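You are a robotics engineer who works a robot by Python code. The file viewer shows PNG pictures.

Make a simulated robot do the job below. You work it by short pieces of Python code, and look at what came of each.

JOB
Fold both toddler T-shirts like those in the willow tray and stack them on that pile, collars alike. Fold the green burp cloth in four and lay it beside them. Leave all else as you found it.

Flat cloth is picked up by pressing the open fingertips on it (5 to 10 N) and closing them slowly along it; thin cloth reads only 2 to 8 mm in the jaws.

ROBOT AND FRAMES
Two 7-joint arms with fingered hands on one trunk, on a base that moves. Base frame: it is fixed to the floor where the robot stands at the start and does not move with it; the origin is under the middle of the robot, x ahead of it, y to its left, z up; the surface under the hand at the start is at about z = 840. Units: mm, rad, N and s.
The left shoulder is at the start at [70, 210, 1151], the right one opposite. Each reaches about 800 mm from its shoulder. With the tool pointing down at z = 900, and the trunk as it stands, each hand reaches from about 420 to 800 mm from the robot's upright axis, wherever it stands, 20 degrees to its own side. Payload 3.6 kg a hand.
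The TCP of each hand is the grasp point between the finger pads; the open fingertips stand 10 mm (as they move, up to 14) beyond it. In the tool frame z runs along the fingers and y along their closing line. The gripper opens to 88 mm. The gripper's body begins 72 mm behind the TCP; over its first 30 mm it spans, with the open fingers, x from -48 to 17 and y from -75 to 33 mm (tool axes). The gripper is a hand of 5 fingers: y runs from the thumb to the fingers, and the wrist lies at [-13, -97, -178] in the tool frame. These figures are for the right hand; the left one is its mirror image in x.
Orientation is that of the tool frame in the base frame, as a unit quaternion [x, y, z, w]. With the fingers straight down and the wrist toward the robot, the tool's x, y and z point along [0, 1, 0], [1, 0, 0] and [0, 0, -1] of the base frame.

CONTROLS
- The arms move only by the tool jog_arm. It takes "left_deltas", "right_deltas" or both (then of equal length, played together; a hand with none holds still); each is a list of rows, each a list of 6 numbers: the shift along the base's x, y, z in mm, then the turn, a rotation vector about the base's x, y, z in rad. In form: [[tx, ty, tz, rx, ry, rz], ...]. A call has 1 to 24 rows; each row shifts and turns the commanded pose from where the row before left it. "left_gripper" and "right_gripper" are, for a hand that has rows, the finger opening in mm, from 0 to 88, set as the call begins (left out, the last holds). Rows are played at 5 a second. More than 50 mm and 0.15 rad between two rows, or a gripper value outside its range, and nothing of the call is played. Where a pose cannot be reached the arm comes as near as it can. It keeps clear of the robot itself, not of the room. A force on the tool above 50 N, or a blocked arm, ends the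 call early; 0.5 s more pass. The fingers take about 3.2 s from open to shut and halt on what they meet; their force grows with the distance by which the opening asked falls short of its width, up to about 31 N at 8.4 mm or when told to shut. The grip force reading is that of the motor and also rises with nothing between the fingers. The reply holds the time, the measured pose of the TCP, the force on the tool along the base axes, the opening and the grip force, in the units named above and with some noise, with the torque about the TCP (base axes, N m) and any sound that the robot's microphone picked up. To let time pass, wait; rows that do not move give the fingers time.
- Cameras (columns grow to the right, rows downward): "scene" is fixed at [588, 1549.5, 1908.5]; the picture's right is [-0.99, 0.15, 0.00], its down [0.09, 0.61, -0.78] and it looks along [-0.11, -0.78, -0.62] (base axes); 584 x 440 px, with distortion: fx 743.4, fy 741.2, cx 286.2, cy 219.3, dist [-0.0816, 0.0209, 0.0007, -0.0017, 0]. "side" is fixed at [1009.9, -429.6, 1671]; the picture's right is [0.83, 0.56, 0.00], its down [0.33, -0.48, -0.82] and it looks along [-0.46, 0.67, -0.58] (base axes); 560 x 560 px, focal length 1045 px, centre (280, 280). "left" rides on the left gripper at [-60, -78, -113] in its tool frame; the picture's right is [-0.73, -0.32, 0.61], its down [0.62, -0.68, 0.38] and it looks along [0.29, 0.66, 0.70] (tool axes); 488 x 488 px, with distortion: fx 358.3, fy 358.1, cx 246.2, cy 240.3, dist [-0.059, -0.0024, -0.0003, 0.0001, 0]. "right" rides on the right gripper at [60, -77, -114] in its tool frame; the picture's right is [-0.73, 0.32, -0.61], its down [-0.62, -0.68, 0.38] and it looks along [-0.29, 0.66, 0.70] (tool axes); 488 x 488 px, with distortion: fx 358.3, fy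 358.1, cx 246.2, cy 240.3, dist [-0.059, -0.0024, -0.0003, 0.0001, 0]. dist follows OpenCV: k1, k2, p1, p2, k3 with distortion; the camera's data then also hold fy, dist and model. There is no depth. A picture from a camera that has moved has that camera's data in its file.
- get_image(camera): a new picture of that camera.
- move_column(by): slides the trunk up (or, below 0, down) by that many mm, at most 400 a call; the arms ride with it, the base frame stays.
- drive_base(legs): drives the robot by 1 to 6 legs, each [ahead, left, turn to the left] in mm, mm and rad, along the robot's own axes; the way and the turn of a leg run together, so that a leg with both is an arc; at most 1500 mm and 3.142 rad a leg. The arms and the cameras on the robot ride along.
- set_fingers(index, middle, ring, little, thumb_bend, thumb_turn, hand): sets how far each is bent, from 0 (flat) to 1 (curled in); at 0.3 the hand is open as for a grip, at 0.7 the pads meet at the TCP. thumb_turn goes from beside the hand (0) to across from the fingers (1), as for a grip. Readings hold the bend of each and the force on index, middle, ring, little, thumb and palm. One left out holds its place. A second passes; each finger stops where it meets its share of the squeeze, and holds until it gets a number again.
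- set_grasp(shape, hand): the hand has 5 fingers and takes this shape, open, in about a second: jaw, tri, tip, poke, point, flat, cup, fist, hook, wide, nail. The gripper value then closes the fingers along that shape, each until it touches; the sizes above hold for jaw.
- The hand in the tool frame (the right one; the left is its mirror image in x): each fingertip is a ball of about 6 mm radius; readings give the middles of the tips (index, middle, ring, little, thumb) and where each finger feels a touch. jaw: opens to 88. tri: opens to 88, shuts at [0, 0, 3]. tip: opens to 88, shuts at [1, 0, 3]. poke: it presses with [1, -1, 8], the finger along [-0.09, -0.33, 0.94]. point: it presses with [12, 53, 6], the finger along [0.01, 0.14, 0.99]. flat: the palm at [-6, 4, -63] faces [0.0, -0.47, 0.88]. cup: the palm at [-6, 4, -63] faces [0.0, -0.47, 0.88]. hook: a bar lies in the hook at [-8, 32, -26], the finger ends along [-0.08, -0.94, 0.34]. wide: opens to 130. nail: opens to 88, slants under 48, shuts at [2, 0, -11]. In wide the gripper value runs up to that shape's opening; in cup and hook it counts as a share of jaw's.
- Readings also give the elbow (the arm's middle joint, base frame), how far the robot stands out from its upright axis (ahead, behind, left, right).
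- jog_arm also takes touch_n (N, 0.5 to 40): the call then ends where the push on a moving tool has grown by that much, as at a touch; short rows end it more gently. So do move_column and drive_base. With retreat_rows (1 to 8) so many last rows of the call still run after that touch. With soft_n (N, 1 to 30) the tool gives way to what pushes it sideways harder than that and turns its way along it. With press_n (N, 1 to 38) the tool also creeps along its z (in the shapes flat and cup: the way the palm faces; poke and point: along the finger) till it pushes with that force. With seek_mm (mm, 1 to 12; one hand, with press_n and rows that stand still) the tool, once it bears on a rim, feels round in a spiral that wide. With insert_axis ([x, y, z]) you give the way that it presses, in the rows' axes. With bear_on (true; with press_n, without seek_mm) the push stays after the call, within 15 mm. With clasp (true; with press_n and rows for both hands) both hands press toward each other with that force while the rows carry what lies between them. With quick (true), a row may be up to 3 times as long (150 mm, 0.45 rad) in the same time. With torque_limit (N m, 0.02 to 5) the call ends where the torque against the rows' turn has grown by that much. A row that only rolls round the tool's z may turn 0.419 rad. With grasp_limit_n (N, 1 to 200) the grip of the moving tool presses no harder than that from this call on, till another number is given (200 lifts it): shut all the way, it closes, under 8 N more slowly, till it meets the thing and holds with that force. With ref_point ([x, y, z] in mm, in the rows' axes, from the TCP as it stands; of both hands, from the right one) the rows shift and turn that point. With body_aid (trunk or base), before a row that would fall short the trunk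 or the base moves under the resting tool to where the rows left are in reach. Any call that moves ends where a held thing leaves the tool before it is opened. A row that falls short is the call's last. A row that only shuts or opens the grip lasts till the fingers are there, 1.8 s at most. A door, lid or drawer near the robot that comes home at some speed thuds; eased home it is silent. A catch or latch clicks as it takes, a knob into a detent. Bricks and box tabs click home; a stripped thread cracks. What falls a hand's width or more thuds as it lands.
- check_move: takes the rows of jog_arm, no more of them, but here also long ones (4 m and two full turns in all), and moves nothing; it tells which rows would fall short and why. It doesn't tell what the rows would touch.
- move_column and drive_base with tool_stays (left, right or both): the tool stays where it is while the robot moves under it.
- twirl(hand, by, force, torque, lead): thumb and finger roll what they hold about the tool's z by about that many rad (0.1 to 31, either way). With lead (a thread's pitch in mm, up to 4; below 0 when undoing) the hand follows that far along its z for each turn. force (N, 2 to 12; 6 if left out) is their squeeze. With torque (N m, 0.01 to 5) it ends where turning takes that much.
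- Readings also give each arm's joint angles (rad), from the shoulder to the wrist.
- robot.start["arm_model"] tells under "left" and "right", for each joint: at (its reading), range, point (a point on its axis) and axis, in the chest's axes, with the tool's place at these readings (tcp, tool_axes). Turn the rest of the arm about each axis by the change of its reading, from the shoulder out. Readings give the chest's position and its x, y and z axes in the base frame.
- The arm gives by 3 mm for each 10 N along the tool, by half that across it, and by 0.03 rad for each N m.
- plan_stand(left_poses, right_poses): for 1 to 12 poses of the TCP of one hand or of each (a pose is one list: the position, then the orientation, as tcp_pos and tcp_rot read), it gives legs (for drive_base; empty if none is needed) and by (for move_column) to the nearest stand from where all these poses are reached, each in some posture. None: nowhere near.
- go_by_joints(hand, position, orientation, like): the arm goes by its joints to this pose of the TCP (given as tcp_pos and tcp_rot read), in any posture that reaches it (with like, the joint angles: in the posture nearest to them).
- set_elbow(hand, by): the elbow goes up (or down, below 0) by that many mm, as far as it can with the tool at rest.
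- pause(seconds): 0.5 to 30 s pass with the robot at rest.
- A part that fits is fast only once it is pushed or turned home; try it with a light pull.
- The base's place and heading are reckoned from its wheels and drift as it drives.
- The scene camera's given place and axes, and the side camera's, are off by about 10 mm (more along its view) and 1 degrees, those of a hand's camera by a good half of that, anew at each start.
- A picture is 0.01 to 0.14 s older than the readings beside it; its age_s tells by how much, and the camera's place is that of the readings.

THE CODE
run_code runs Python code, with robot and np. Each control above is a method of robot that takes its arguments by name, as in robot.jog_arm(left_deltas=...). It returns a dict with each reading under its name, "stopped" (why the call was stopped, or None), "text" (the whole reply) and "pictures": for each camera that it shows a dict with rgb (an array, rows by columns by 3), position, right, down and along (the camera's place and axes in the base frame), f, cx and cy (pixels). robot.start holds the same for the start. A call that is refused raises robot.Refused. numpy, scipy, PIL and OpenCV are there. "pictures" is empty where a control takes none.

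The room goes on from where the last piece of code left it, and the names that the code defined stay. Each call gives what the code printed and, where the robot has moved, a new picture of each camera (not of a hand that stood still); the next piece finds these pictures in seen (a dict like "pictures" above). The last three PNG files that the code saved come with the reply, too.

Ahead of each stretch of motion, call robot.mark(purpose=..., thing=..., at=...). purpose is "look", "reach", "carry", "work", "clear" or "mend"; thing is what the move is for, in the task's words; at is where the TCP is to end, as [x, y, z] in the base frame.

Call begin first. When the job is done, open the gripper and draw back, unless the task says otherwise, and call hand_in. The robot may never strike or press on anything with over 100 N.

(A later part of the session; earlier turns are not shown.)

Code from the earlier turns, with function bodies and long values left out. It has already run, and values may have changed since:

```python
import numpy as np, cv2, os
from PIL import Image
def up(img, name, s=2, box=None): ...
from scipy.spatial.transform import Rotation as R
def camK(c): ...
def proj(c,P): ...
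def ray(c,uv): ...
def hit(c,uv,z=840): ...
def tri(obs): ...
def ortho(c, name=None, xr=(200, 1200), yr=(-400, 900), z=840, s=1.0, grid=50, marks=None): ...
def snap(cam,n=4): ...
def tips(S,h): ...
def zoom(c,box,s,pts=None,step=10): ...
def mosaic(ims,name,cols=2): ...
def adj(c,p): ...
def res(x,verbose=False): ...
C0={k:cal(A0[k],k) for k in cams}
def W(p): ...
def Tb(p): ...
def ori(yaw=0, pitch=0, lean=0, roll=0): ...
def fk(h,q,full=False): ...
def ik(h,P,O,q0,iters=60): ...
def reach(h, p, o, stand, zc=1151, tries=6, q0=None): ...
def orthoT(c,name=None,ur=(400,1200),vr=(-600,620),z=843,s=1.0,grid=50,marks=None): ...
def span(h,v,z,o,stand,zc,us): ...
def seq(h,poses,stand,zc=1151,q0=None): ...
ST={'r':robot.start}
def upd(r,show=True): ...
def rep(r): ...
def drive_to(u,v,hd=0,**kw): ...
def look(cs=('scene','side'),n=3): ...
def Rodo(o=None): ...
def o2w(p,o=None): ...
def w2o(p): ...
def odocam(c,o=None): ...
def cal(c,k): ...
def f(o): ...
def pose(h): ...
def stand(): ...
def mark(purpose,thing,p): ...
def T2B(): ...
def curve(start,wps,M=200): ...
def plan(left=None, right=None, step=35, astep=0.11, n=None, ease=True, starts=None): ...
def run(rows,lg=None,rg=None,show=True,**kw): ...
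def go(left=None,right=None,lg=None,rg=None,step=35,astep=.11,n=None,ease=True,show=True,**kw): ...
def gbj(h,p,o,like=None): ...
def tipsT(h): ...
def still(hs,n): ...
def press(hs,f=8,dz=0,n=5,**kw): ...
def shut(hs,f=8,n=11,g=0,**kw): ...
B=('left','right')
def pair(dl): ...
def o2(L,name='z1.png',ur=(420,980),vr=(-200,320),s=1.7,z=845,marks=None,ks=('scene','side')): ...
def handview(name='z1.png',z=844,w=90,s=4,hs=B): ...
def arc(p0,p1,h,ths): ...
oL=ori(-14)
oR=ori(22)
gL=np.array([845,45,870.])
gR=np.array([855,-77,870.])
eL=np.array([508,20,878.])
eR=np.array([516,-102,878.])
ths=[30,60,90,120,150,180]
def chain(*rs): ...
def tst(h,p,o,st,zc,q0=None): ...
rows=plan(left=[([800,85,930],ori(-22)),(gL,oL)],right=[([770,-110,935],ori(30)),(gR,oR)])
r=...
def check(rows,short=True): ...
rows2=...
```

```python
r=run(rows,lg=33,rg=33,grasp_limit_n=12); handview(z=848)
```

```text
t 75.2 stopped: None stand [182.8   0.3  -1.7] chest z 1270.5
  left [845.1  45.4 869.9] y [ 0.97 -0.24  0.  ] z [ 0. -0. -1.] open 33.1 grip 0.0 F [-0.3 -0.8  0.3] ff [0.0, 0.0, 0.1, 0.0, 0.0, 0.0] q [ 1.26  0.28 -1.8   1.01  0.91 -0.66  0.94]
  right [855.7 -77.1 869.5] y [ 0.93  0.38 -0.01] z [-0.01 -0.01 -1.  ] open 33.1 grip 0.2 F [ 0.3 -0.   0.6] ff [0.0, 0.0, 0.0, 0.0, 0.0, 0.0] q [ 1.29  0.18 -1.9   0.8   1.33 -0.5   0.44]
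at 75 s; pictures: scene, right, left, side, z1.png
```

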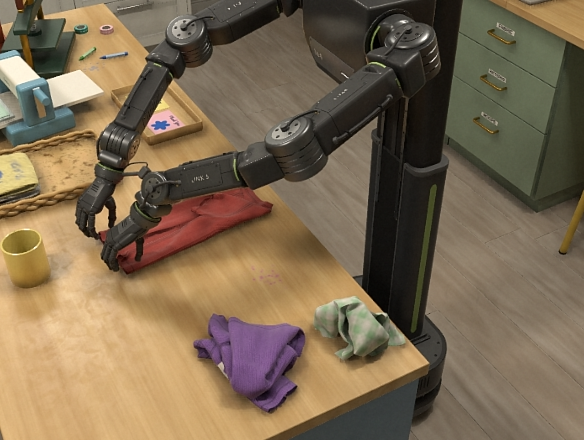

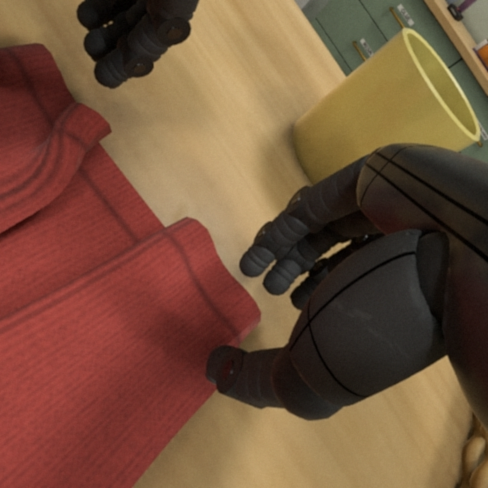

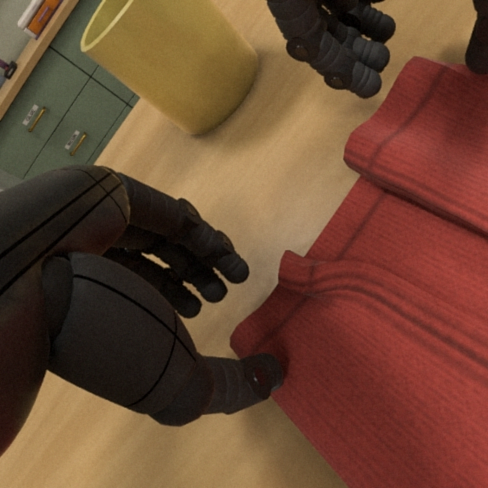

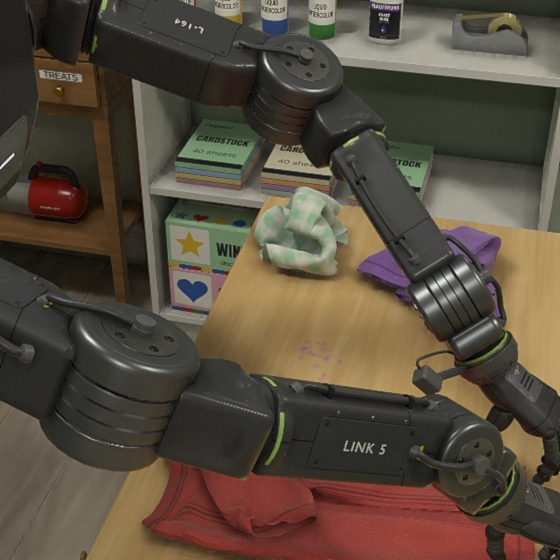

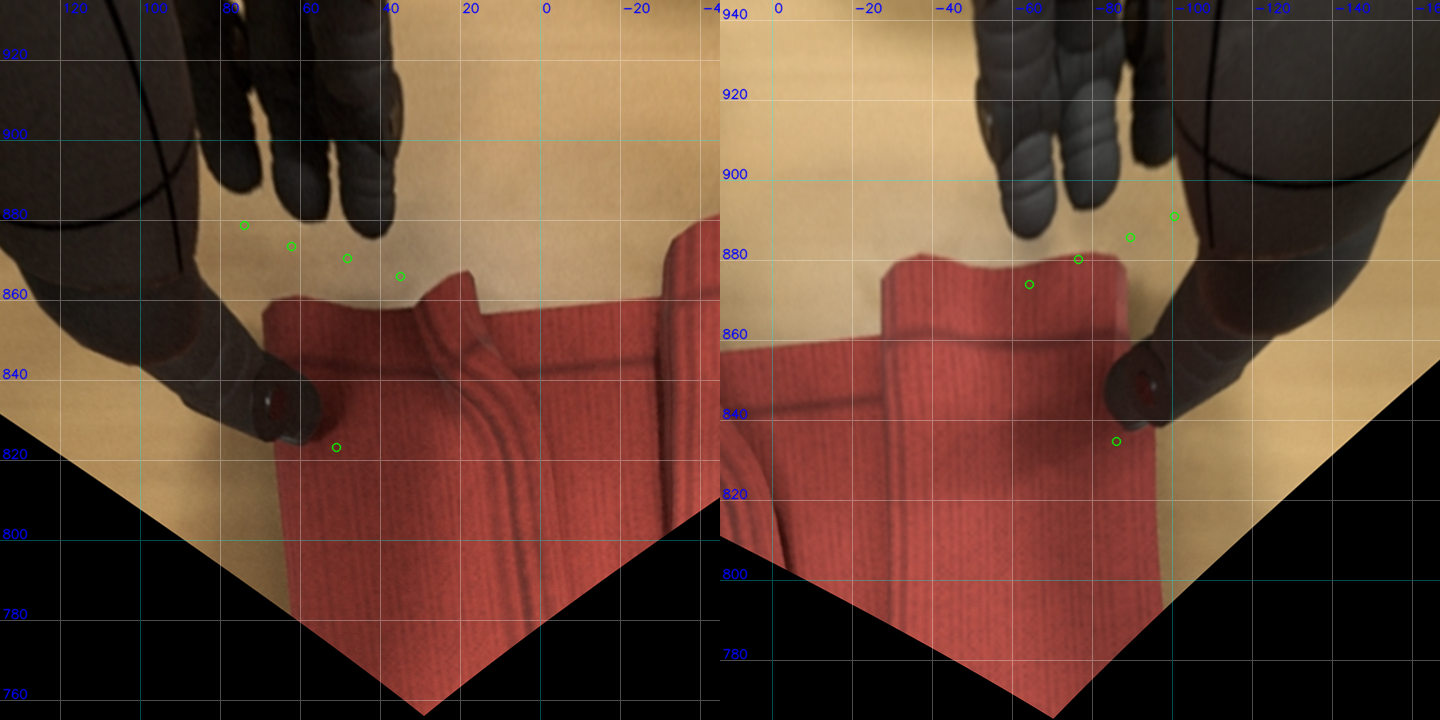

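```python
def press(hs,f=8,dz=0,n=5,sh=None,**kw):
    rows=still(hs,n)
    for h in hs:
        d=np.array([0,0,-dz],float)
        if sh and h in sh: d[:2]+=sh[h]
        d=T2B().apply(d)/2
        for i in (0,1): rows[h+'_deltas'][i][:3]=d.tolist()
    return upd(robot.jog_arm(**rows,press_n=f,**kw))
r=press(B,7,12,6,sh={'right':(-1,4),'left':(-1,0)})
r=shut(B,7,7,grasp_limit_n=12)
for h in B: print(h,ST['r'][h+'_fingertips'])
```

```text
t 76.9 stopped: None stand [182.8   0.3  -1.7] chest z 1270.6
  left [843.4  45.1 851.5] y [ 0.97 -0.25 -0.  ] z [-0. -0. -1.] open 33.9 grip 0.1 F [-1.2  0.6  6.8] ff [0.1, 0.0, 0.1, 0.1, 0.1, 0.1] q [ 1.22  0.25 -1.8   0.93  0.91 -0.62  0.92]
  right [853.5 -73.  852.1] y [ 0.93  0.38 -0.01] z [-0.01 -0.01 -1.  ] open 34.3 grip 0.1 F [ 0.7 -0.1  6. ] ff [0.0, 0.1, 0.0, 0.1, 0.0, 0.1] q [ 1.24  0.14 -1.87  0.71  1.36 -0.48  0.38]
t 80.8 stopped: None stand [182.8   0.3  -1.7] chest z 1270.6
  left [842.9  44.5 851.5] y [ 0.97 -0.24  0.  ] z [ 0.   -0.01 -1.  ] open 0.0 grip 12.2 F [-2.1  0.4  8.7] ff [0.0, 0.1, 0.0, 0.0, 0.0, 0.0] q [ 1.22  0.25 -1.8   0.93  0.91 -0.62  0.92]
  right [853.3 -72.3 852.5] y [ 0.93  0.38 -0.01] z [-0.01 -0.   -1.  ] open 0.0 grip 11.6 F [-0.2  1.1  6.8] ff [0.0, 0.1, 0.0, 0.1, 0.1, 0.0] q [ 1.24  0.14 -1.87  0.7   1.36 -0.48  0.37]
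left [[-5.1, 1.7, 3.0], [9.3, 2.0, 2.9], [23.1, -0.7, 0.7], [35.8, 0.2, -10.3], [-0.2, -9.7, 1.7]]
right [[2.3, 1.8, 2.6], [-9.9, 1.1, 3.3], [-22.7, -2.3, -0.2], [-35.3, 0.6, -9.7], [-0.4, -11.1, 2.0]]
at 81 s; pictures: scene, right, left, side
```

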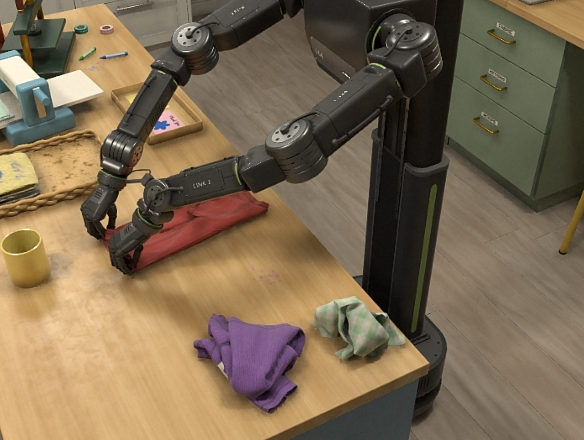

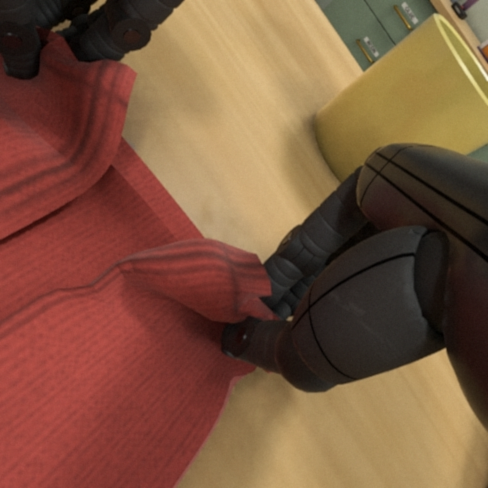

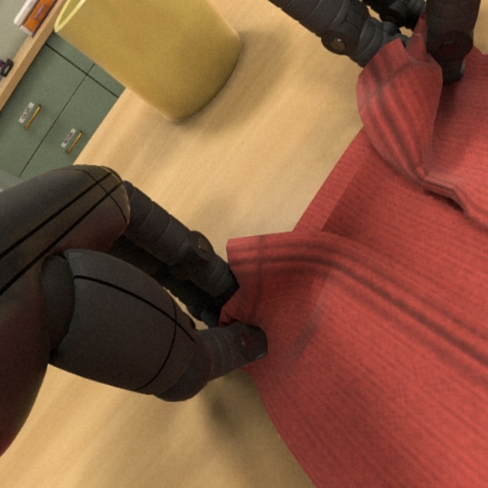

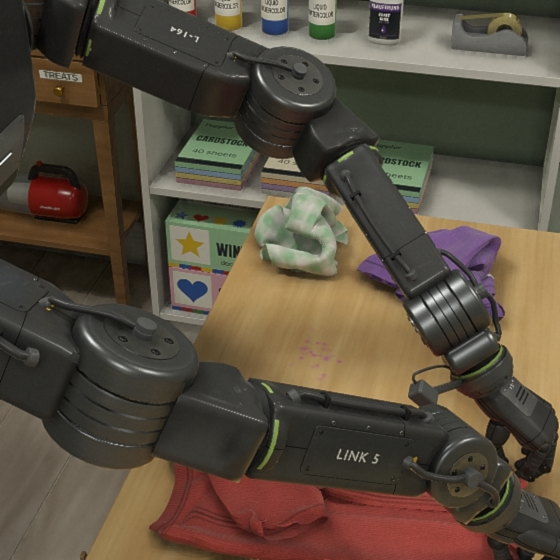

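```python
pL,_=pose('left');pR,_=pose('right')
eL=np.array([520,20,880.]); eR=np.array([528,-97,880.])
mark('work','red T-shirt',eR)
def fold2(ths): return dict(left=[(p,ori(-14-17*t/180,10*t/180)) for p,t in zip(arc(pL,eL,135,ths),ths)],right=[(p,ori(22+6*t/180,10*t/180)) for p,t in zip(arc(pR,eR,135,ths),ths)])
r=go(**fold2([20,45,70,90]),step=25)
```

```text
t 84.4 stopped: None stand [182.8   0.3  -1.7] chest z 1270.9
  left [681.7  33.3 997.5] y [ 0.92 -0.38  0.09] z [ 0.08 -0.03 -1.  ] open 0.0 grip 12.2 F [-0.5 -0.4  0. ] ff [0.0, 0.0, 0.1, 0.1, 0.0, 0.0] q [ 1.44  0.67 -1.77  2.07  0.62 -1.1   1.32]
  right [690.8 -85.9 999.1] y [0.9  0.42 0.09] z [ 0.08  0.04 -1.  ] open 0.0 grip 12.4 F [ 0.2 -0.1  0.3] ff [0.0, 0.0, 0.0, 0.0, 0.1, 0.1] q [ 1.52  0.73 -1.86  2.03  0.69 -0.9   1.19]
at 84 s; pictures: scene, right, left, side
```

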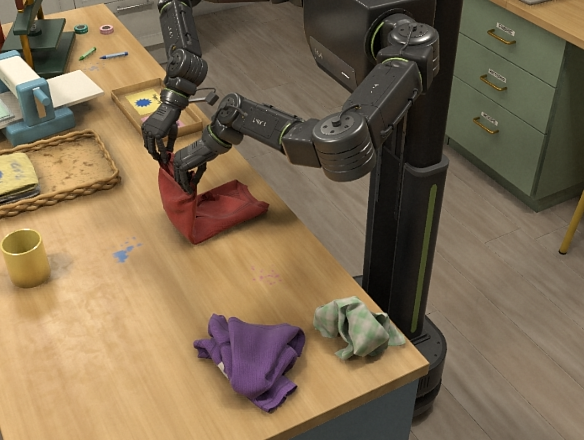

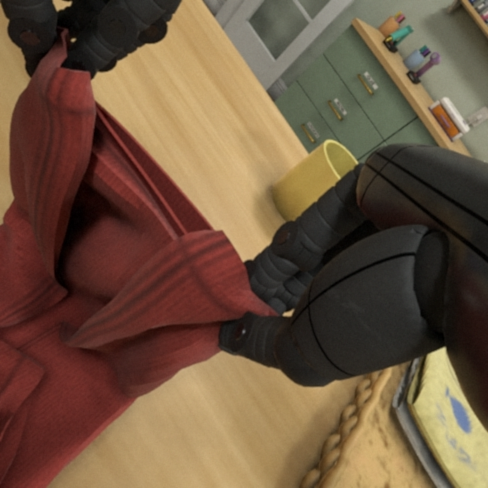

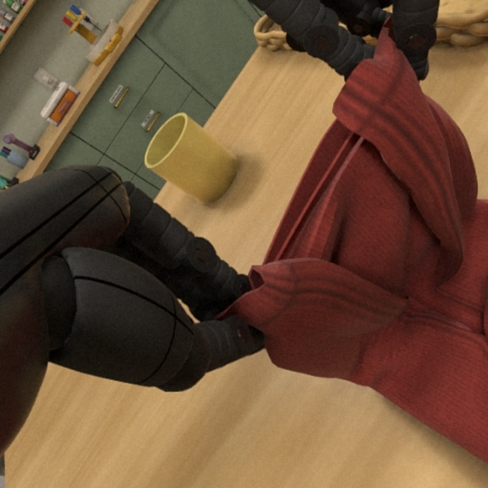

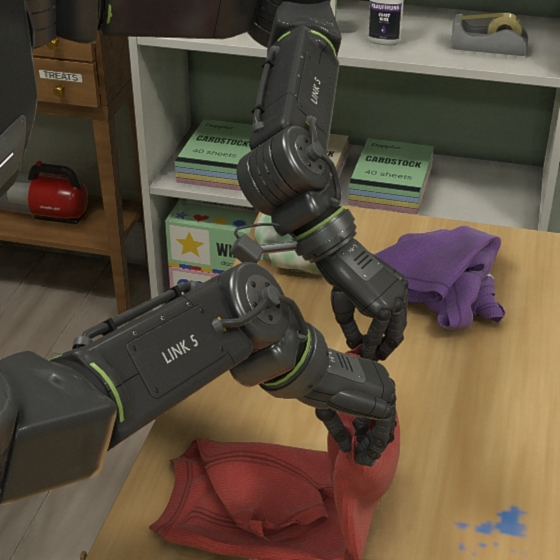

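```python
rows=plan(**fold2([115,140,160,178]),step=25)
if check(rows):
    r=run(rows)
    L=look(('scene','side'),3)
    o2(L,ur=(420,760),vr=(-190,120),s=2.8,z=855)
```

```text
rows 12 every row is in reach
t 87.5 stopped: None stand [182.8   0.3  -1.7] chest z 1270.6
  left [519.9  20.3 884.3] y [ 0.84 -0.51  0.17] z [ 0.15 -0.08 -0.99] open 0.0 grip 12.1 F [-0.5 -0.4  0.2] ff [0.0, 0.1, 0.0, 0.0, 0.1, 0.0] q [ 1.06  0.65 -2.04  2.3  -0.13 -1.26  1.6 ]
  right [528.2 -96.6 883.5] y [0.87 0.46 0.17] z [ 0.15  0.08 -0.98] open 0.0 grip 12.0 F [-0.9  0.9  0.8] ff [0.0, 0.0, 0.0, 0.0, 0.0, 0.1] q [ 1.08  0.87 -2.05  2.33 -0.17 -1.06  1.55]
at 88 s; pictures: scene, right, left, side, z1.png
```

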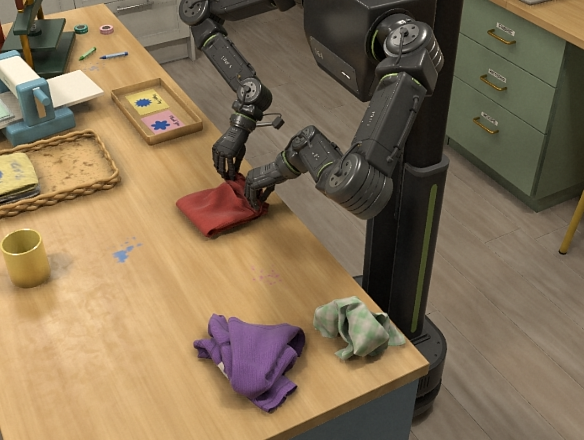

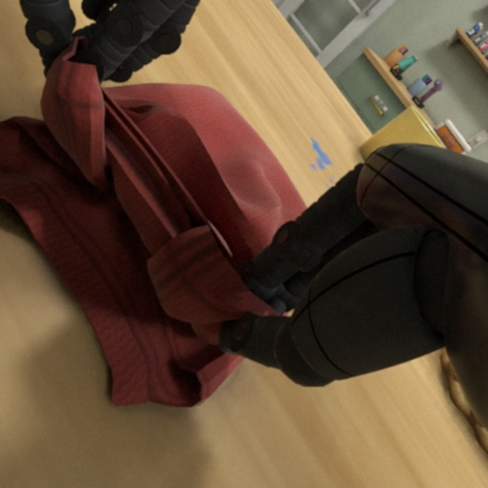

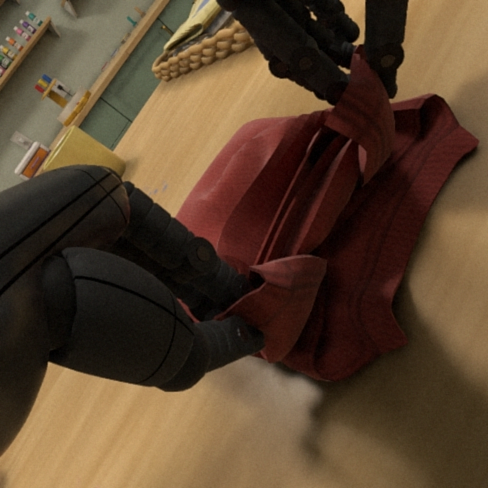

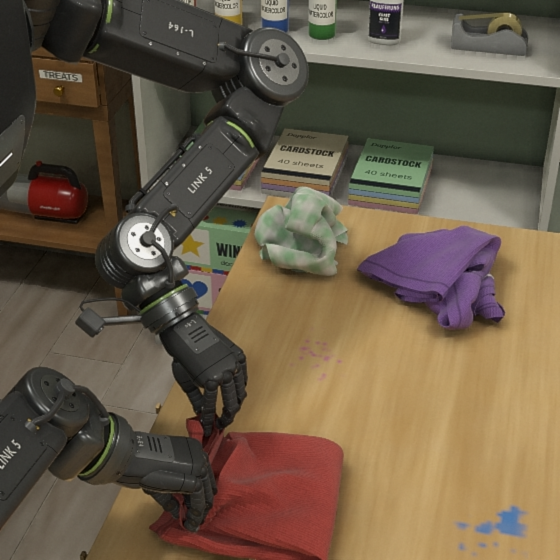

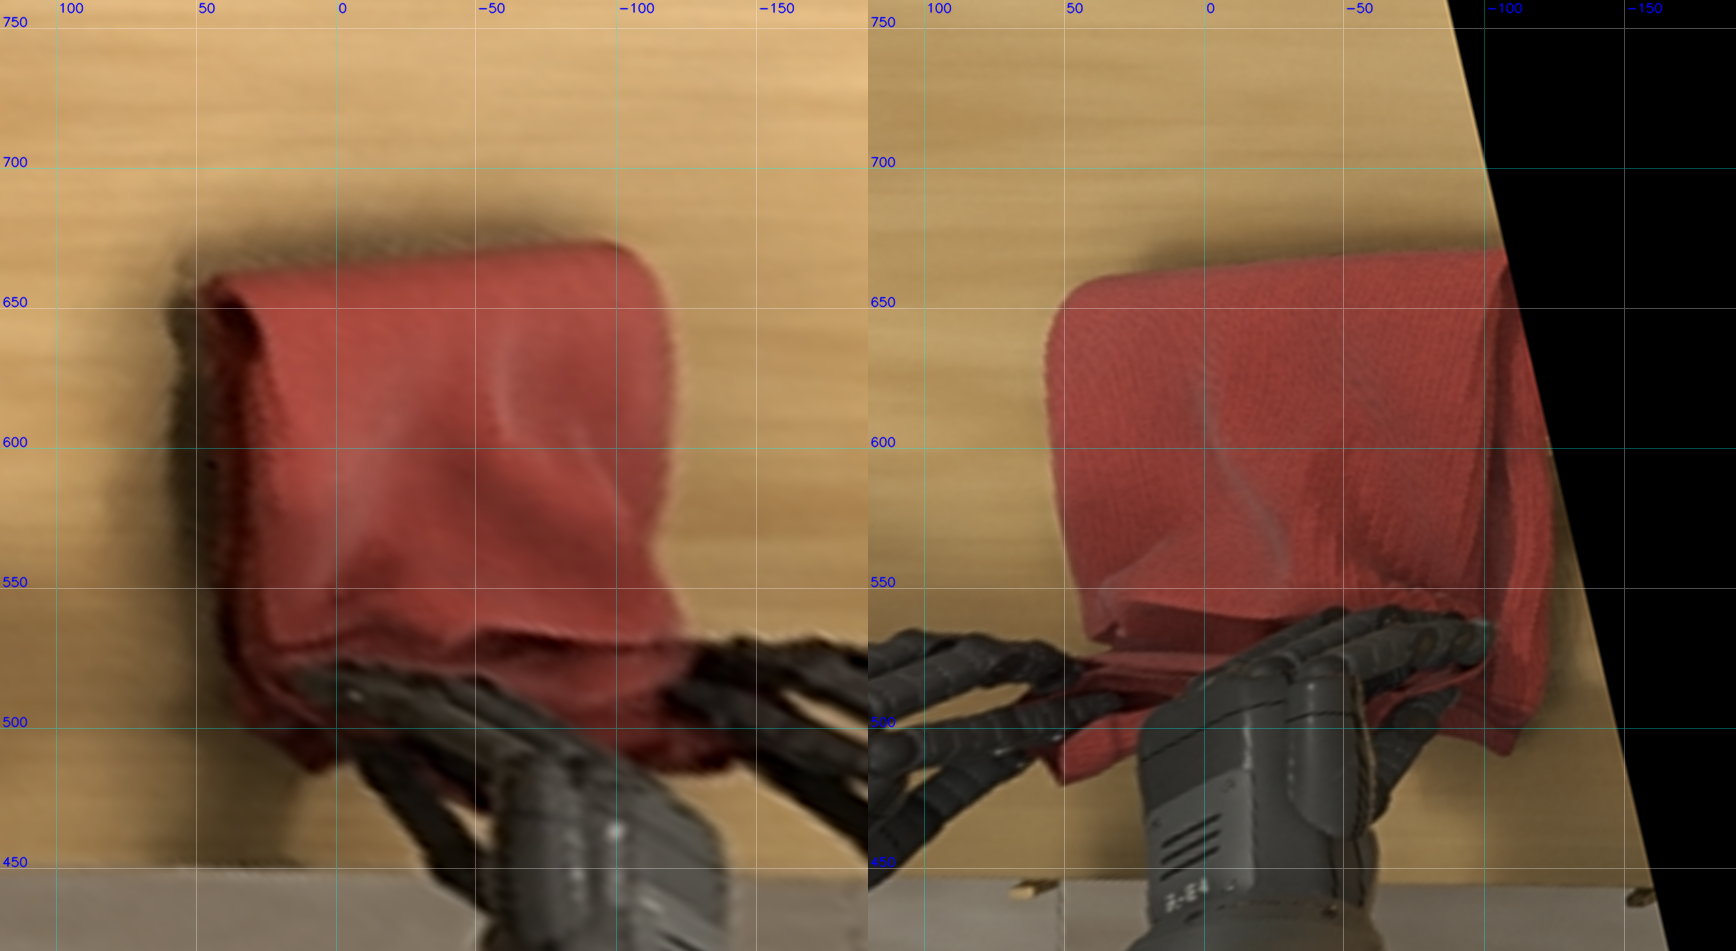

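```python
oL=ori(-31,10);oR=ori(28,10)
mark('clear','red T-shirt',[540,-120,950])
a=plan(left=[([516,20,876],oL)],right=[([524,-97,876],oR)],n=2,ease=False)
b=plan(left=[([506,23,874],oL)],right=[([514,-101,874],oR)],n=5,ease=False,starts={'left':([516,20,876],oL),'right':([524,-97,876],oR)})
c=plan(left=[([484,26,878],ori(-36,6)),([490,45,925],ori(-40,0)),([560,110,965],ori(-35,-8))],right=[([492,-104,878],ori(33,6)),([498,-125,925],ori(38,0)),([560,-190,965],ori(35,-8))],step=30,starts={'left':([506,23,874],oL),'right':([514,-101,874],oR)})
if check(chain(a,b,c)):
    run(a,show=False); run(b,lg=26,rg=26,show=False); r=run(c)
    L=look(('scene','side'),3)
    o2(L,ur=(420,760),vr=(-190,120),s=2.8,z=860)
```

```text
rows 16 every row is in reach
t 92.4 stopped: None stand [182.8   0.3  -1.7] chest z 1270.9
  left [560.2 109.5 965.6] y [ 0.81 -0.57 -0.13] z [-0.11  0.07 -0.99] open 25.7 grip 0.1 F [-0.6  0.2  0.3] ff [0.2, 0.0, 0.1, 0.0, 0.0, 0.1] q [ 1.54  0.95 -2.02  2.39  0.72 -0.99  1.13]
  right [ 559.9 -189.9  965.5] y [ 0.81  0.57 -0.13] z [-0.11 -0.07 -0.99] open 26.1 grip 0.2 F [0.1 0.4 0.1] ff [0.0, 0.0, 0.1, 0.1, 0.0, 0.0] q [ 1.66  1.14 -2.14  2.35  0.84 -0.81  0.84]
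at 92 s; pictures: scene, right, left, side, z1.png
```

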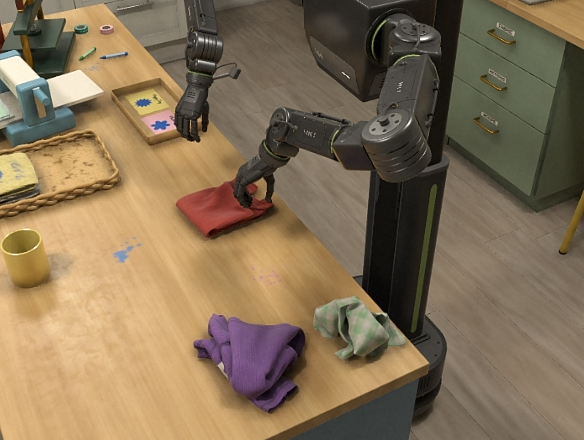

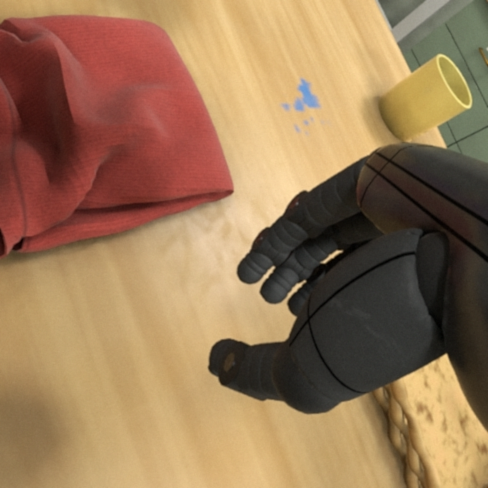

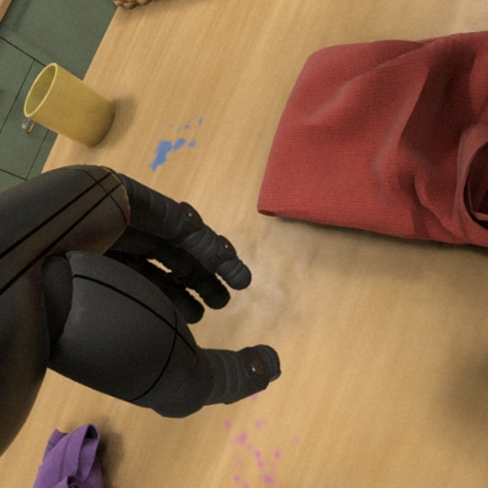

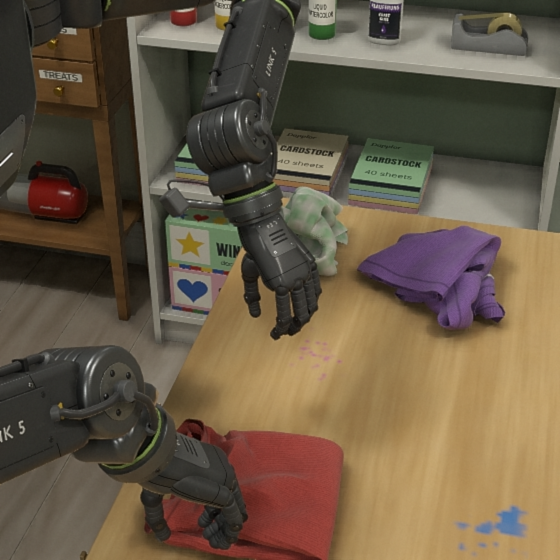

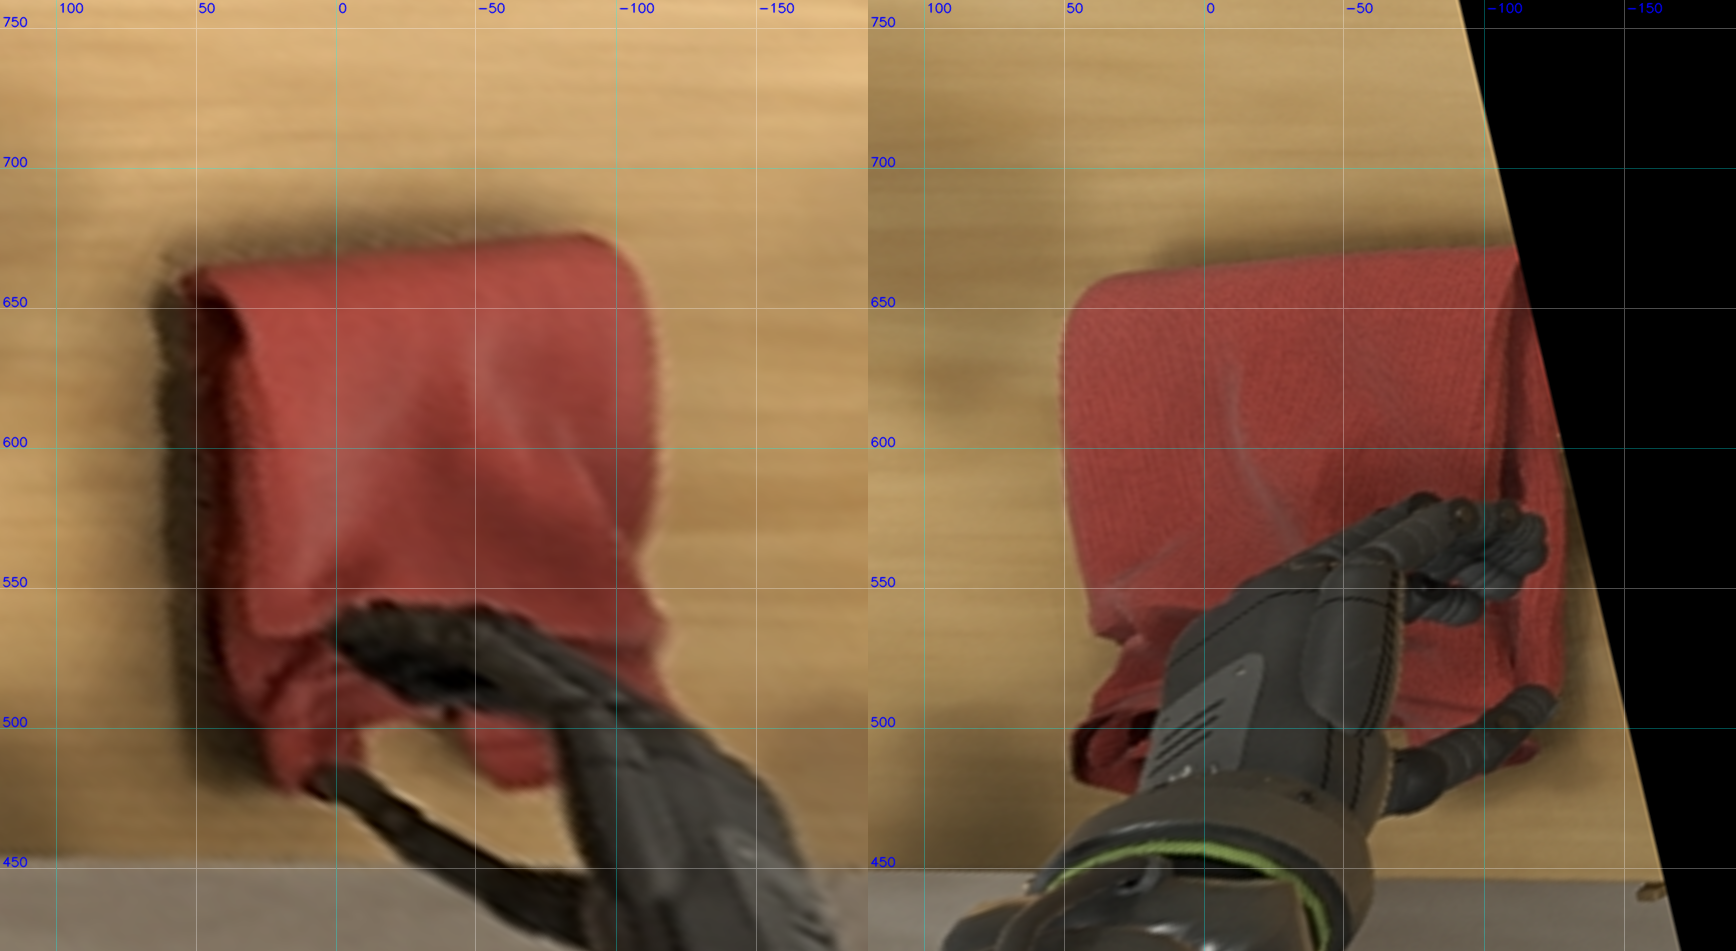

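```python
L=look(('scene','side','left','right'),3)
mosaic([np.array(Image.fromarray(L['left']['rgb']).crop((240,10,488,260)).resize((800,806),Image.BICUBIC)),np.array(Image.fromarray(L['right']['rgb']).crop((0,0,250,270)).resize((750,810),Image.BICUBIC))],'z1.png')
mosaic([zoom(L['scene'],(165,170,285,250),7),zoom(L['side'],(135,405,355,560),3.7,None,20)],'z2.png')
print('crease L',Tb(tri([(L['scene'],(206,237)),(L['left'],(258,210))])[0]).round(), 'crease R',Tb(tri([(L['side'],(329,558)),(L['right'],(233,190))])[0]).round())
st2=(183,-385,0)
for zc in (1270,1150,1080):
  for (u,z,pt) in [(1110,1050,60),(1090,1040,60),(1070,1020,60),(1000,950,55),(950,905,45),(950,905,35)]:
    print(zc,u,z,pt,tst('left',[u,-385+52,z],ori(-14,pt),st2,zc,q0=np.array([1.3,.2,-1.8,.8,1,-.5,.9])))
```

```text
crease L [661.  43. 854.] crease R [ 672. -103.  851.]
1270 1110 1050 60 139/q4=0.05,q6=-0.38
1270 1090 1040 60 167/q4=0.10,q6=0.43
1270 1070 1020 60 111/q4=0.05,q6=-0.44
1270 1000 950 55 42/q4=0.05,q6=0.49
1270 950 905 45 4/q4=0.20,q6=0.29
1270 950 905 35 1/q4=0.33,q6=-0.07
1150 1110 1050 60 106/q4=0.05,q6=0.27
1150 1090 1040 60 81/q4=0.13,q6=0.26
1150 1070 1020 60 71/q4=0.28,q6=0.28
1150 1000 950 55 0/q4=0.58,q6=-0.22
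1150 950 905 45 1/q4=1.00,q6=-0.45
1150 950 905 35 0/q4=0.98,q6=-0.46
1080 1110 1050 60 81/q4=0.26,q6=0.12
1080 1090 1040 60 60/q4=0.25,q6=0.14
1080 1070 1020 60 42/q4=0.09,q6=0.21
1080 1000 950 55 0/q4=0.81,q6=-0.33
1080 950 905 45 0/q4=1.15,q6=-0.54
1080 950 905 35 1/q4=1.11,q6=-0.53
at 92 s; pictures: z1.png, z2.png
```

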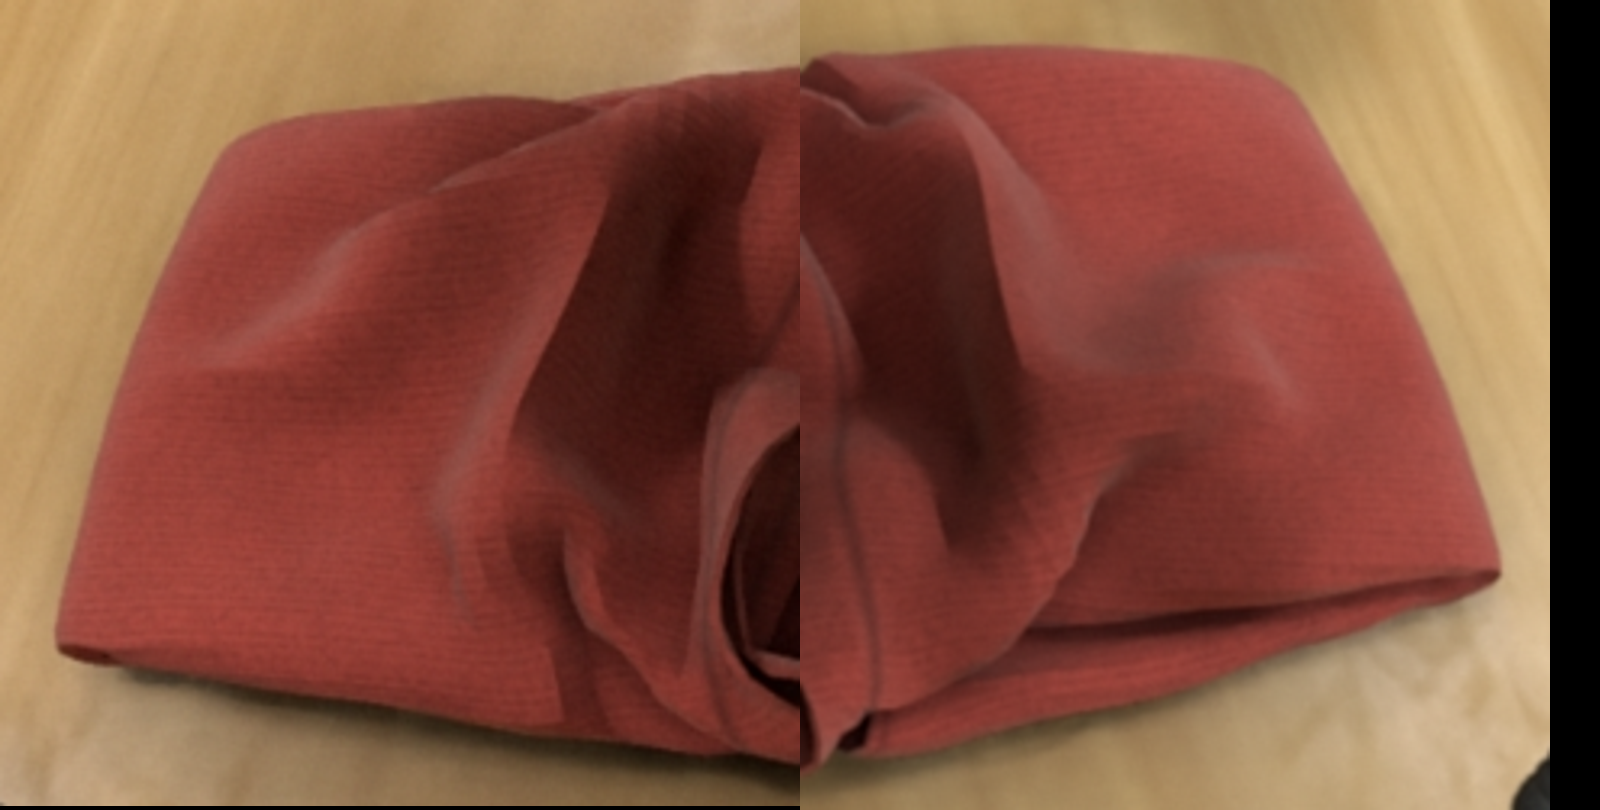

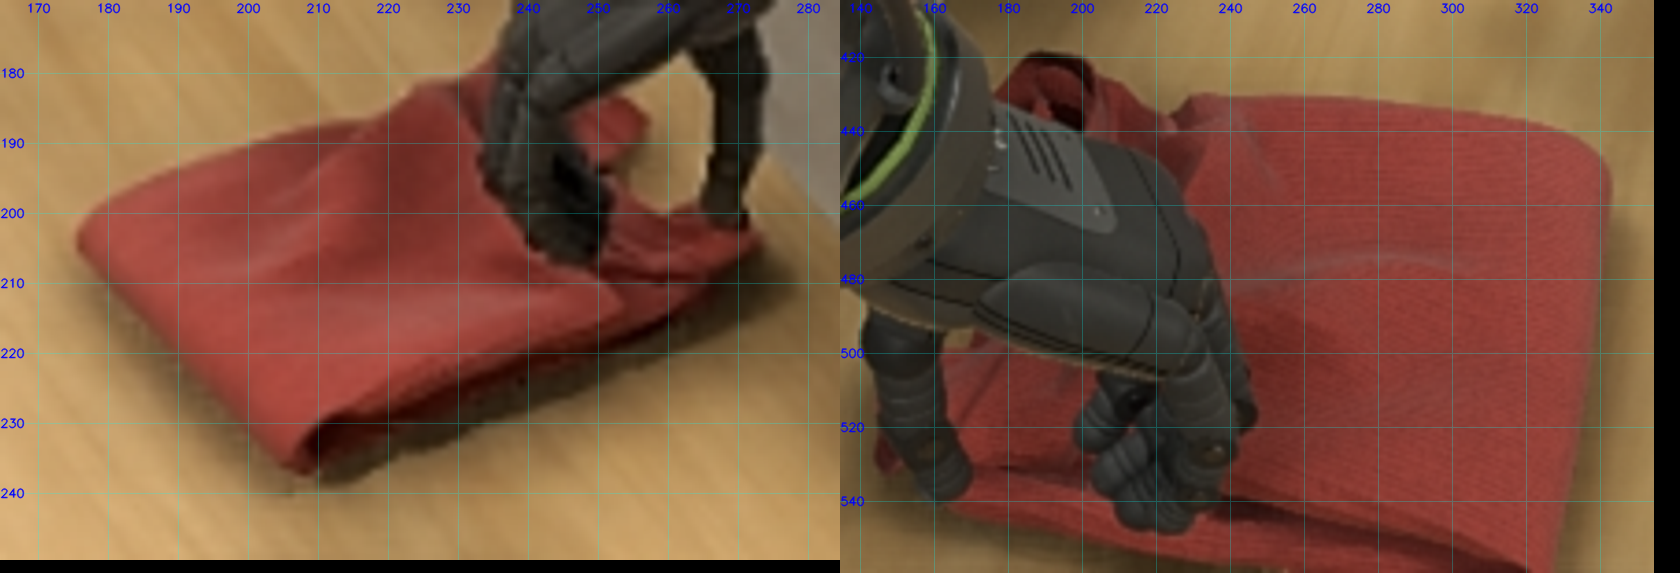

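```python
print('rear cabinets',Tb(hit(C0['scene'],[(320,47),(370,80),(500,185),(540,211),(561,253)],0)).round().tolist())
oR=ori(4,-10)
mark('reach','folded red T-shirt',[650,-30,856])
rows=plan(left=[([590,190,1010],ori(-35,0)),([600,240,1030],ori(-35,0))],right=[([635,-75,935],ori(14,-10)),([651,-30,882],oR)])
if check(rows):
    r=run(rows,rg=45); handview(z=856,hs=('right',),w=110)
```

```text
rear cabinets [[-1014.0, -2169.0, 0.0], [-1035.0, -1686.0, 0.0], [-981.0, -600.0, 0.0], [-1001.0, -374.0, 0.0], [-879.0, -133.0, 0.0]]
rows 9 every row is in reach
t 95.5 stopped: None stand [182.8   0.3  -1.7] chest z 1271.1
  left [ 600.   240.2 1029.4] y [ 0.82 -0.57 -0.01] z [-0.    0.01 -1.  ] open 25.7 grip 0.0 F [ 0.5 -1.1 -0.5] ff [0.1, 0.1, 0.0, 0.0, 0.1, 0.0] q [ 1.77  1.48 -2.02  2.34  1.15 -0.78  0.42]
  right [651.7 -30.3 881.3] y [ 0.98  0.07 -0.19] z [-0.19 -0.02 -0.98] open 44.1 grip 0.1 F [0.5 0.5 0.7] ff [0.0, 0.0, 0.1, 0.1, 0.0, 0.0] q [ 1.35  0.37 -1.95  1.75  0.76 -1.14  1.59]
at 96 s; pictures: scene, right, left, side, z1.png
```

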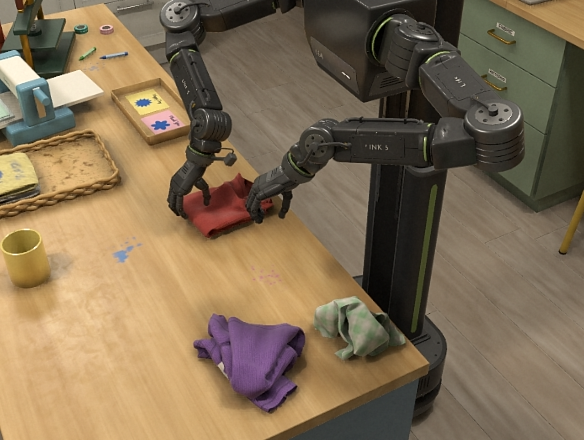

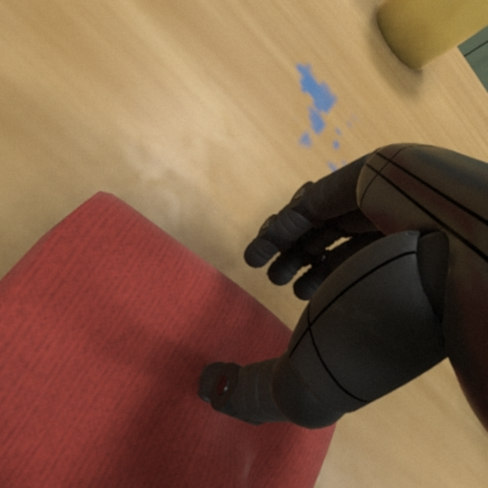

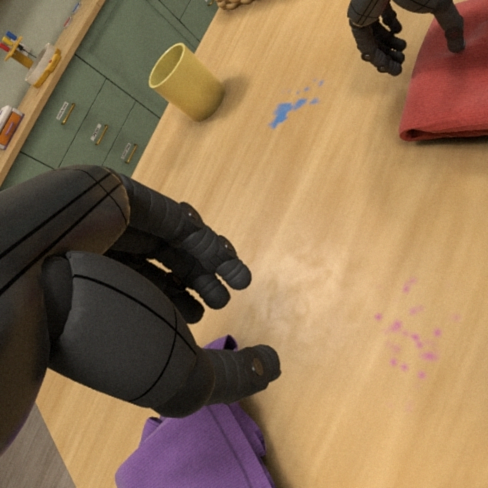

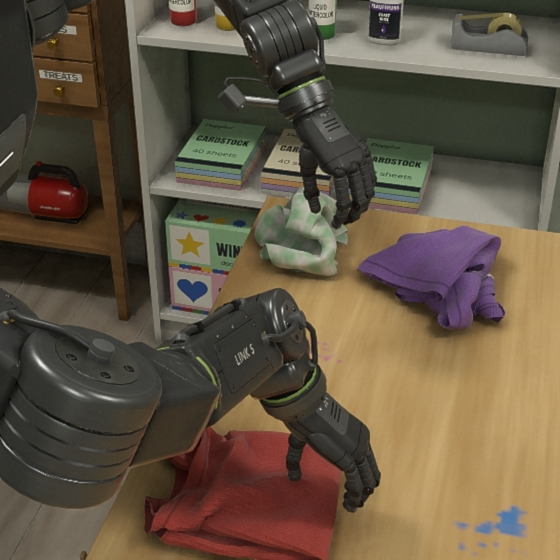

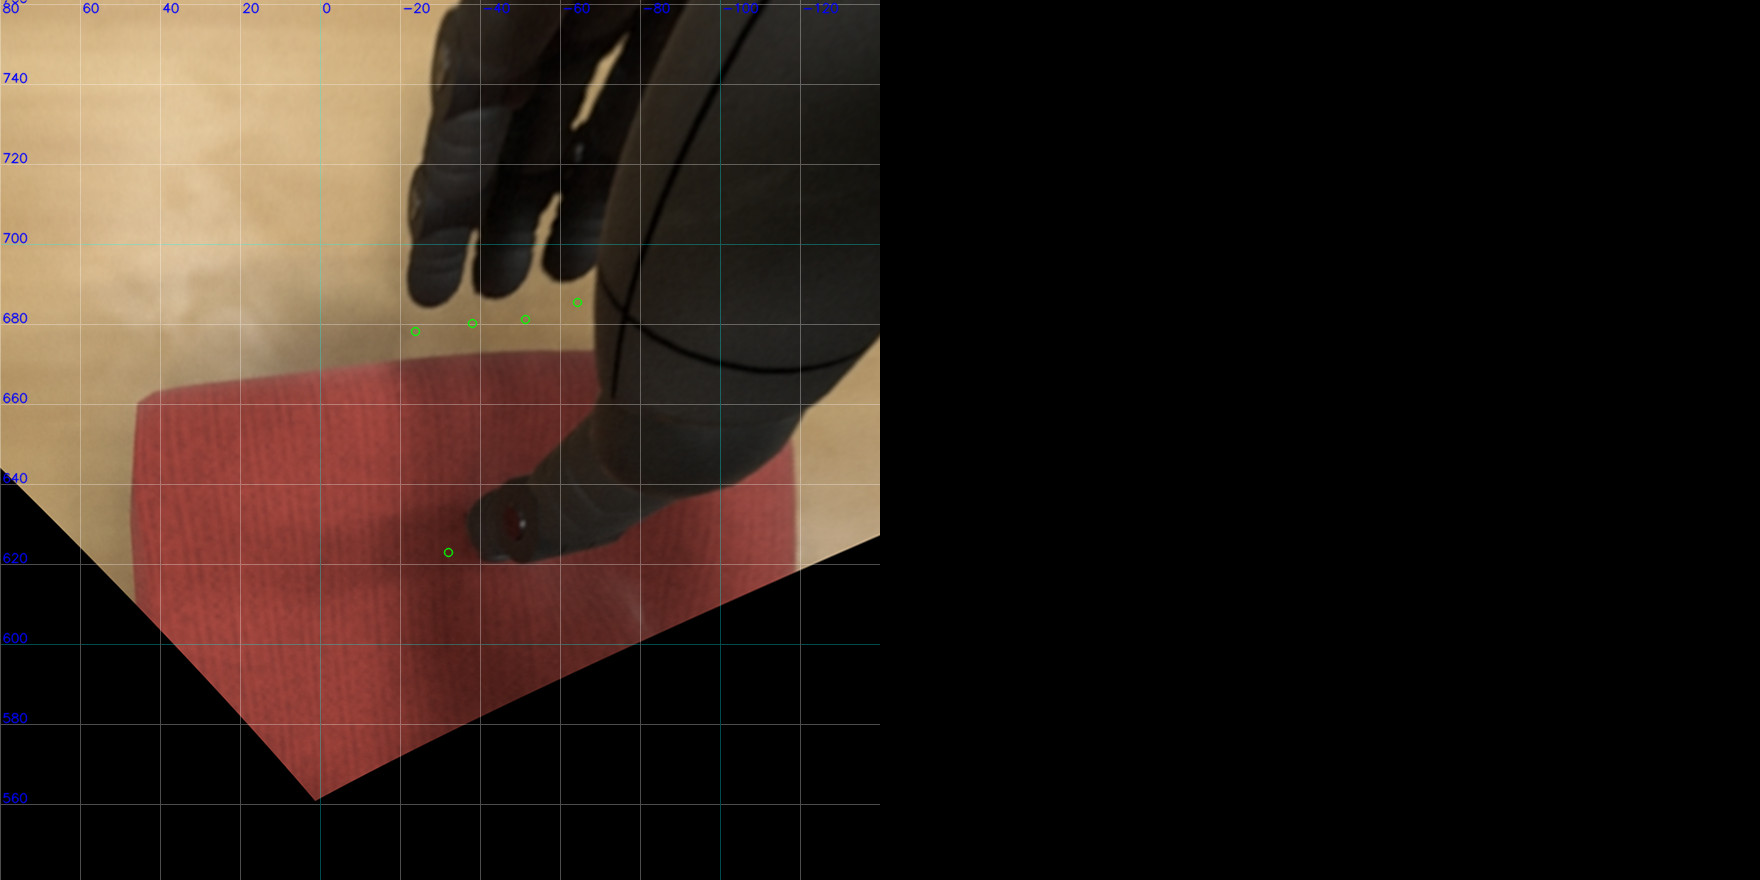

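```python
RH=('right',);LH=('left',)
r=press(RH,6,20,6,sh={'right':(3,-4)})
r=shut(RH,6,8,grasp_limit_n=14)
print(ST['r']['right_fingertips'])
```

```text
t 97.1 stopped: None stand [182.8   0.3  -1.7] chest z 1271.1
  left [ 599.9  240.1 1029.3] y [ 0.82 -0.57 -0.01] z [-0.    0.01 -1.  ] open 25.7 grip 0.0 F [ 0.6 -1.2  0. ] ff [0.1, 0.1, 0.1, 0.0, 0.0, 0.0] q [ 1.77  1.48 -2.02  2.34  1.15 -0.78  0.42]
  right [655.  -34.  865.7] y [ 0.98  0.07 -0.19] z [-0.19 -0.02 -0.98] open 44.1 grip 0.0 F [0.5 0.1 0.8] ff [0.1, 0.0, 0.1, 0.0, 0.1, 0.0] q [ 1.32  0.36 -1.95  1.71  0.73 -1.11  1.58]
t 102.5 stopped: None stand [182.8   0.3  -1.7] chest z 1271.1
  left [ 599.7  240.1 1029.4] y [ 0.82 -0.57 -0.01] z [-0.    0.01 -1.  ] open 25.7 grip 0.0 F [ 0.2 -0.8 -0.2] ff [0.0, 0.0, 0.0, 0.0, 0.0, 0.0] q [ 1.77  1.48 -2.02  2.34  1.15 -0.78  0.42]
  right [653.5 -33.6 855.8] y [ 0.98  0.07 -0.19] z [-0.19 -0.02 -0.98] open 0.0 grip 14.5 F [ 1.4 -0.2  6.2] ff [0.1, 0.1, 0.0, 0.0, 0.0, 0.0] q [ 1.3   0.36 -1.96  1.69  0.71 -1.1   1.58]
[[5.8, 1.7, 3.3], [-5.6, 1.5, 4.6], [-22.8, -1.1, 0.3], [-35.9, 0.6, -9.8], [0.6, -11.2, 4.0]]
at 103 s; pictures: scene, right, side
```

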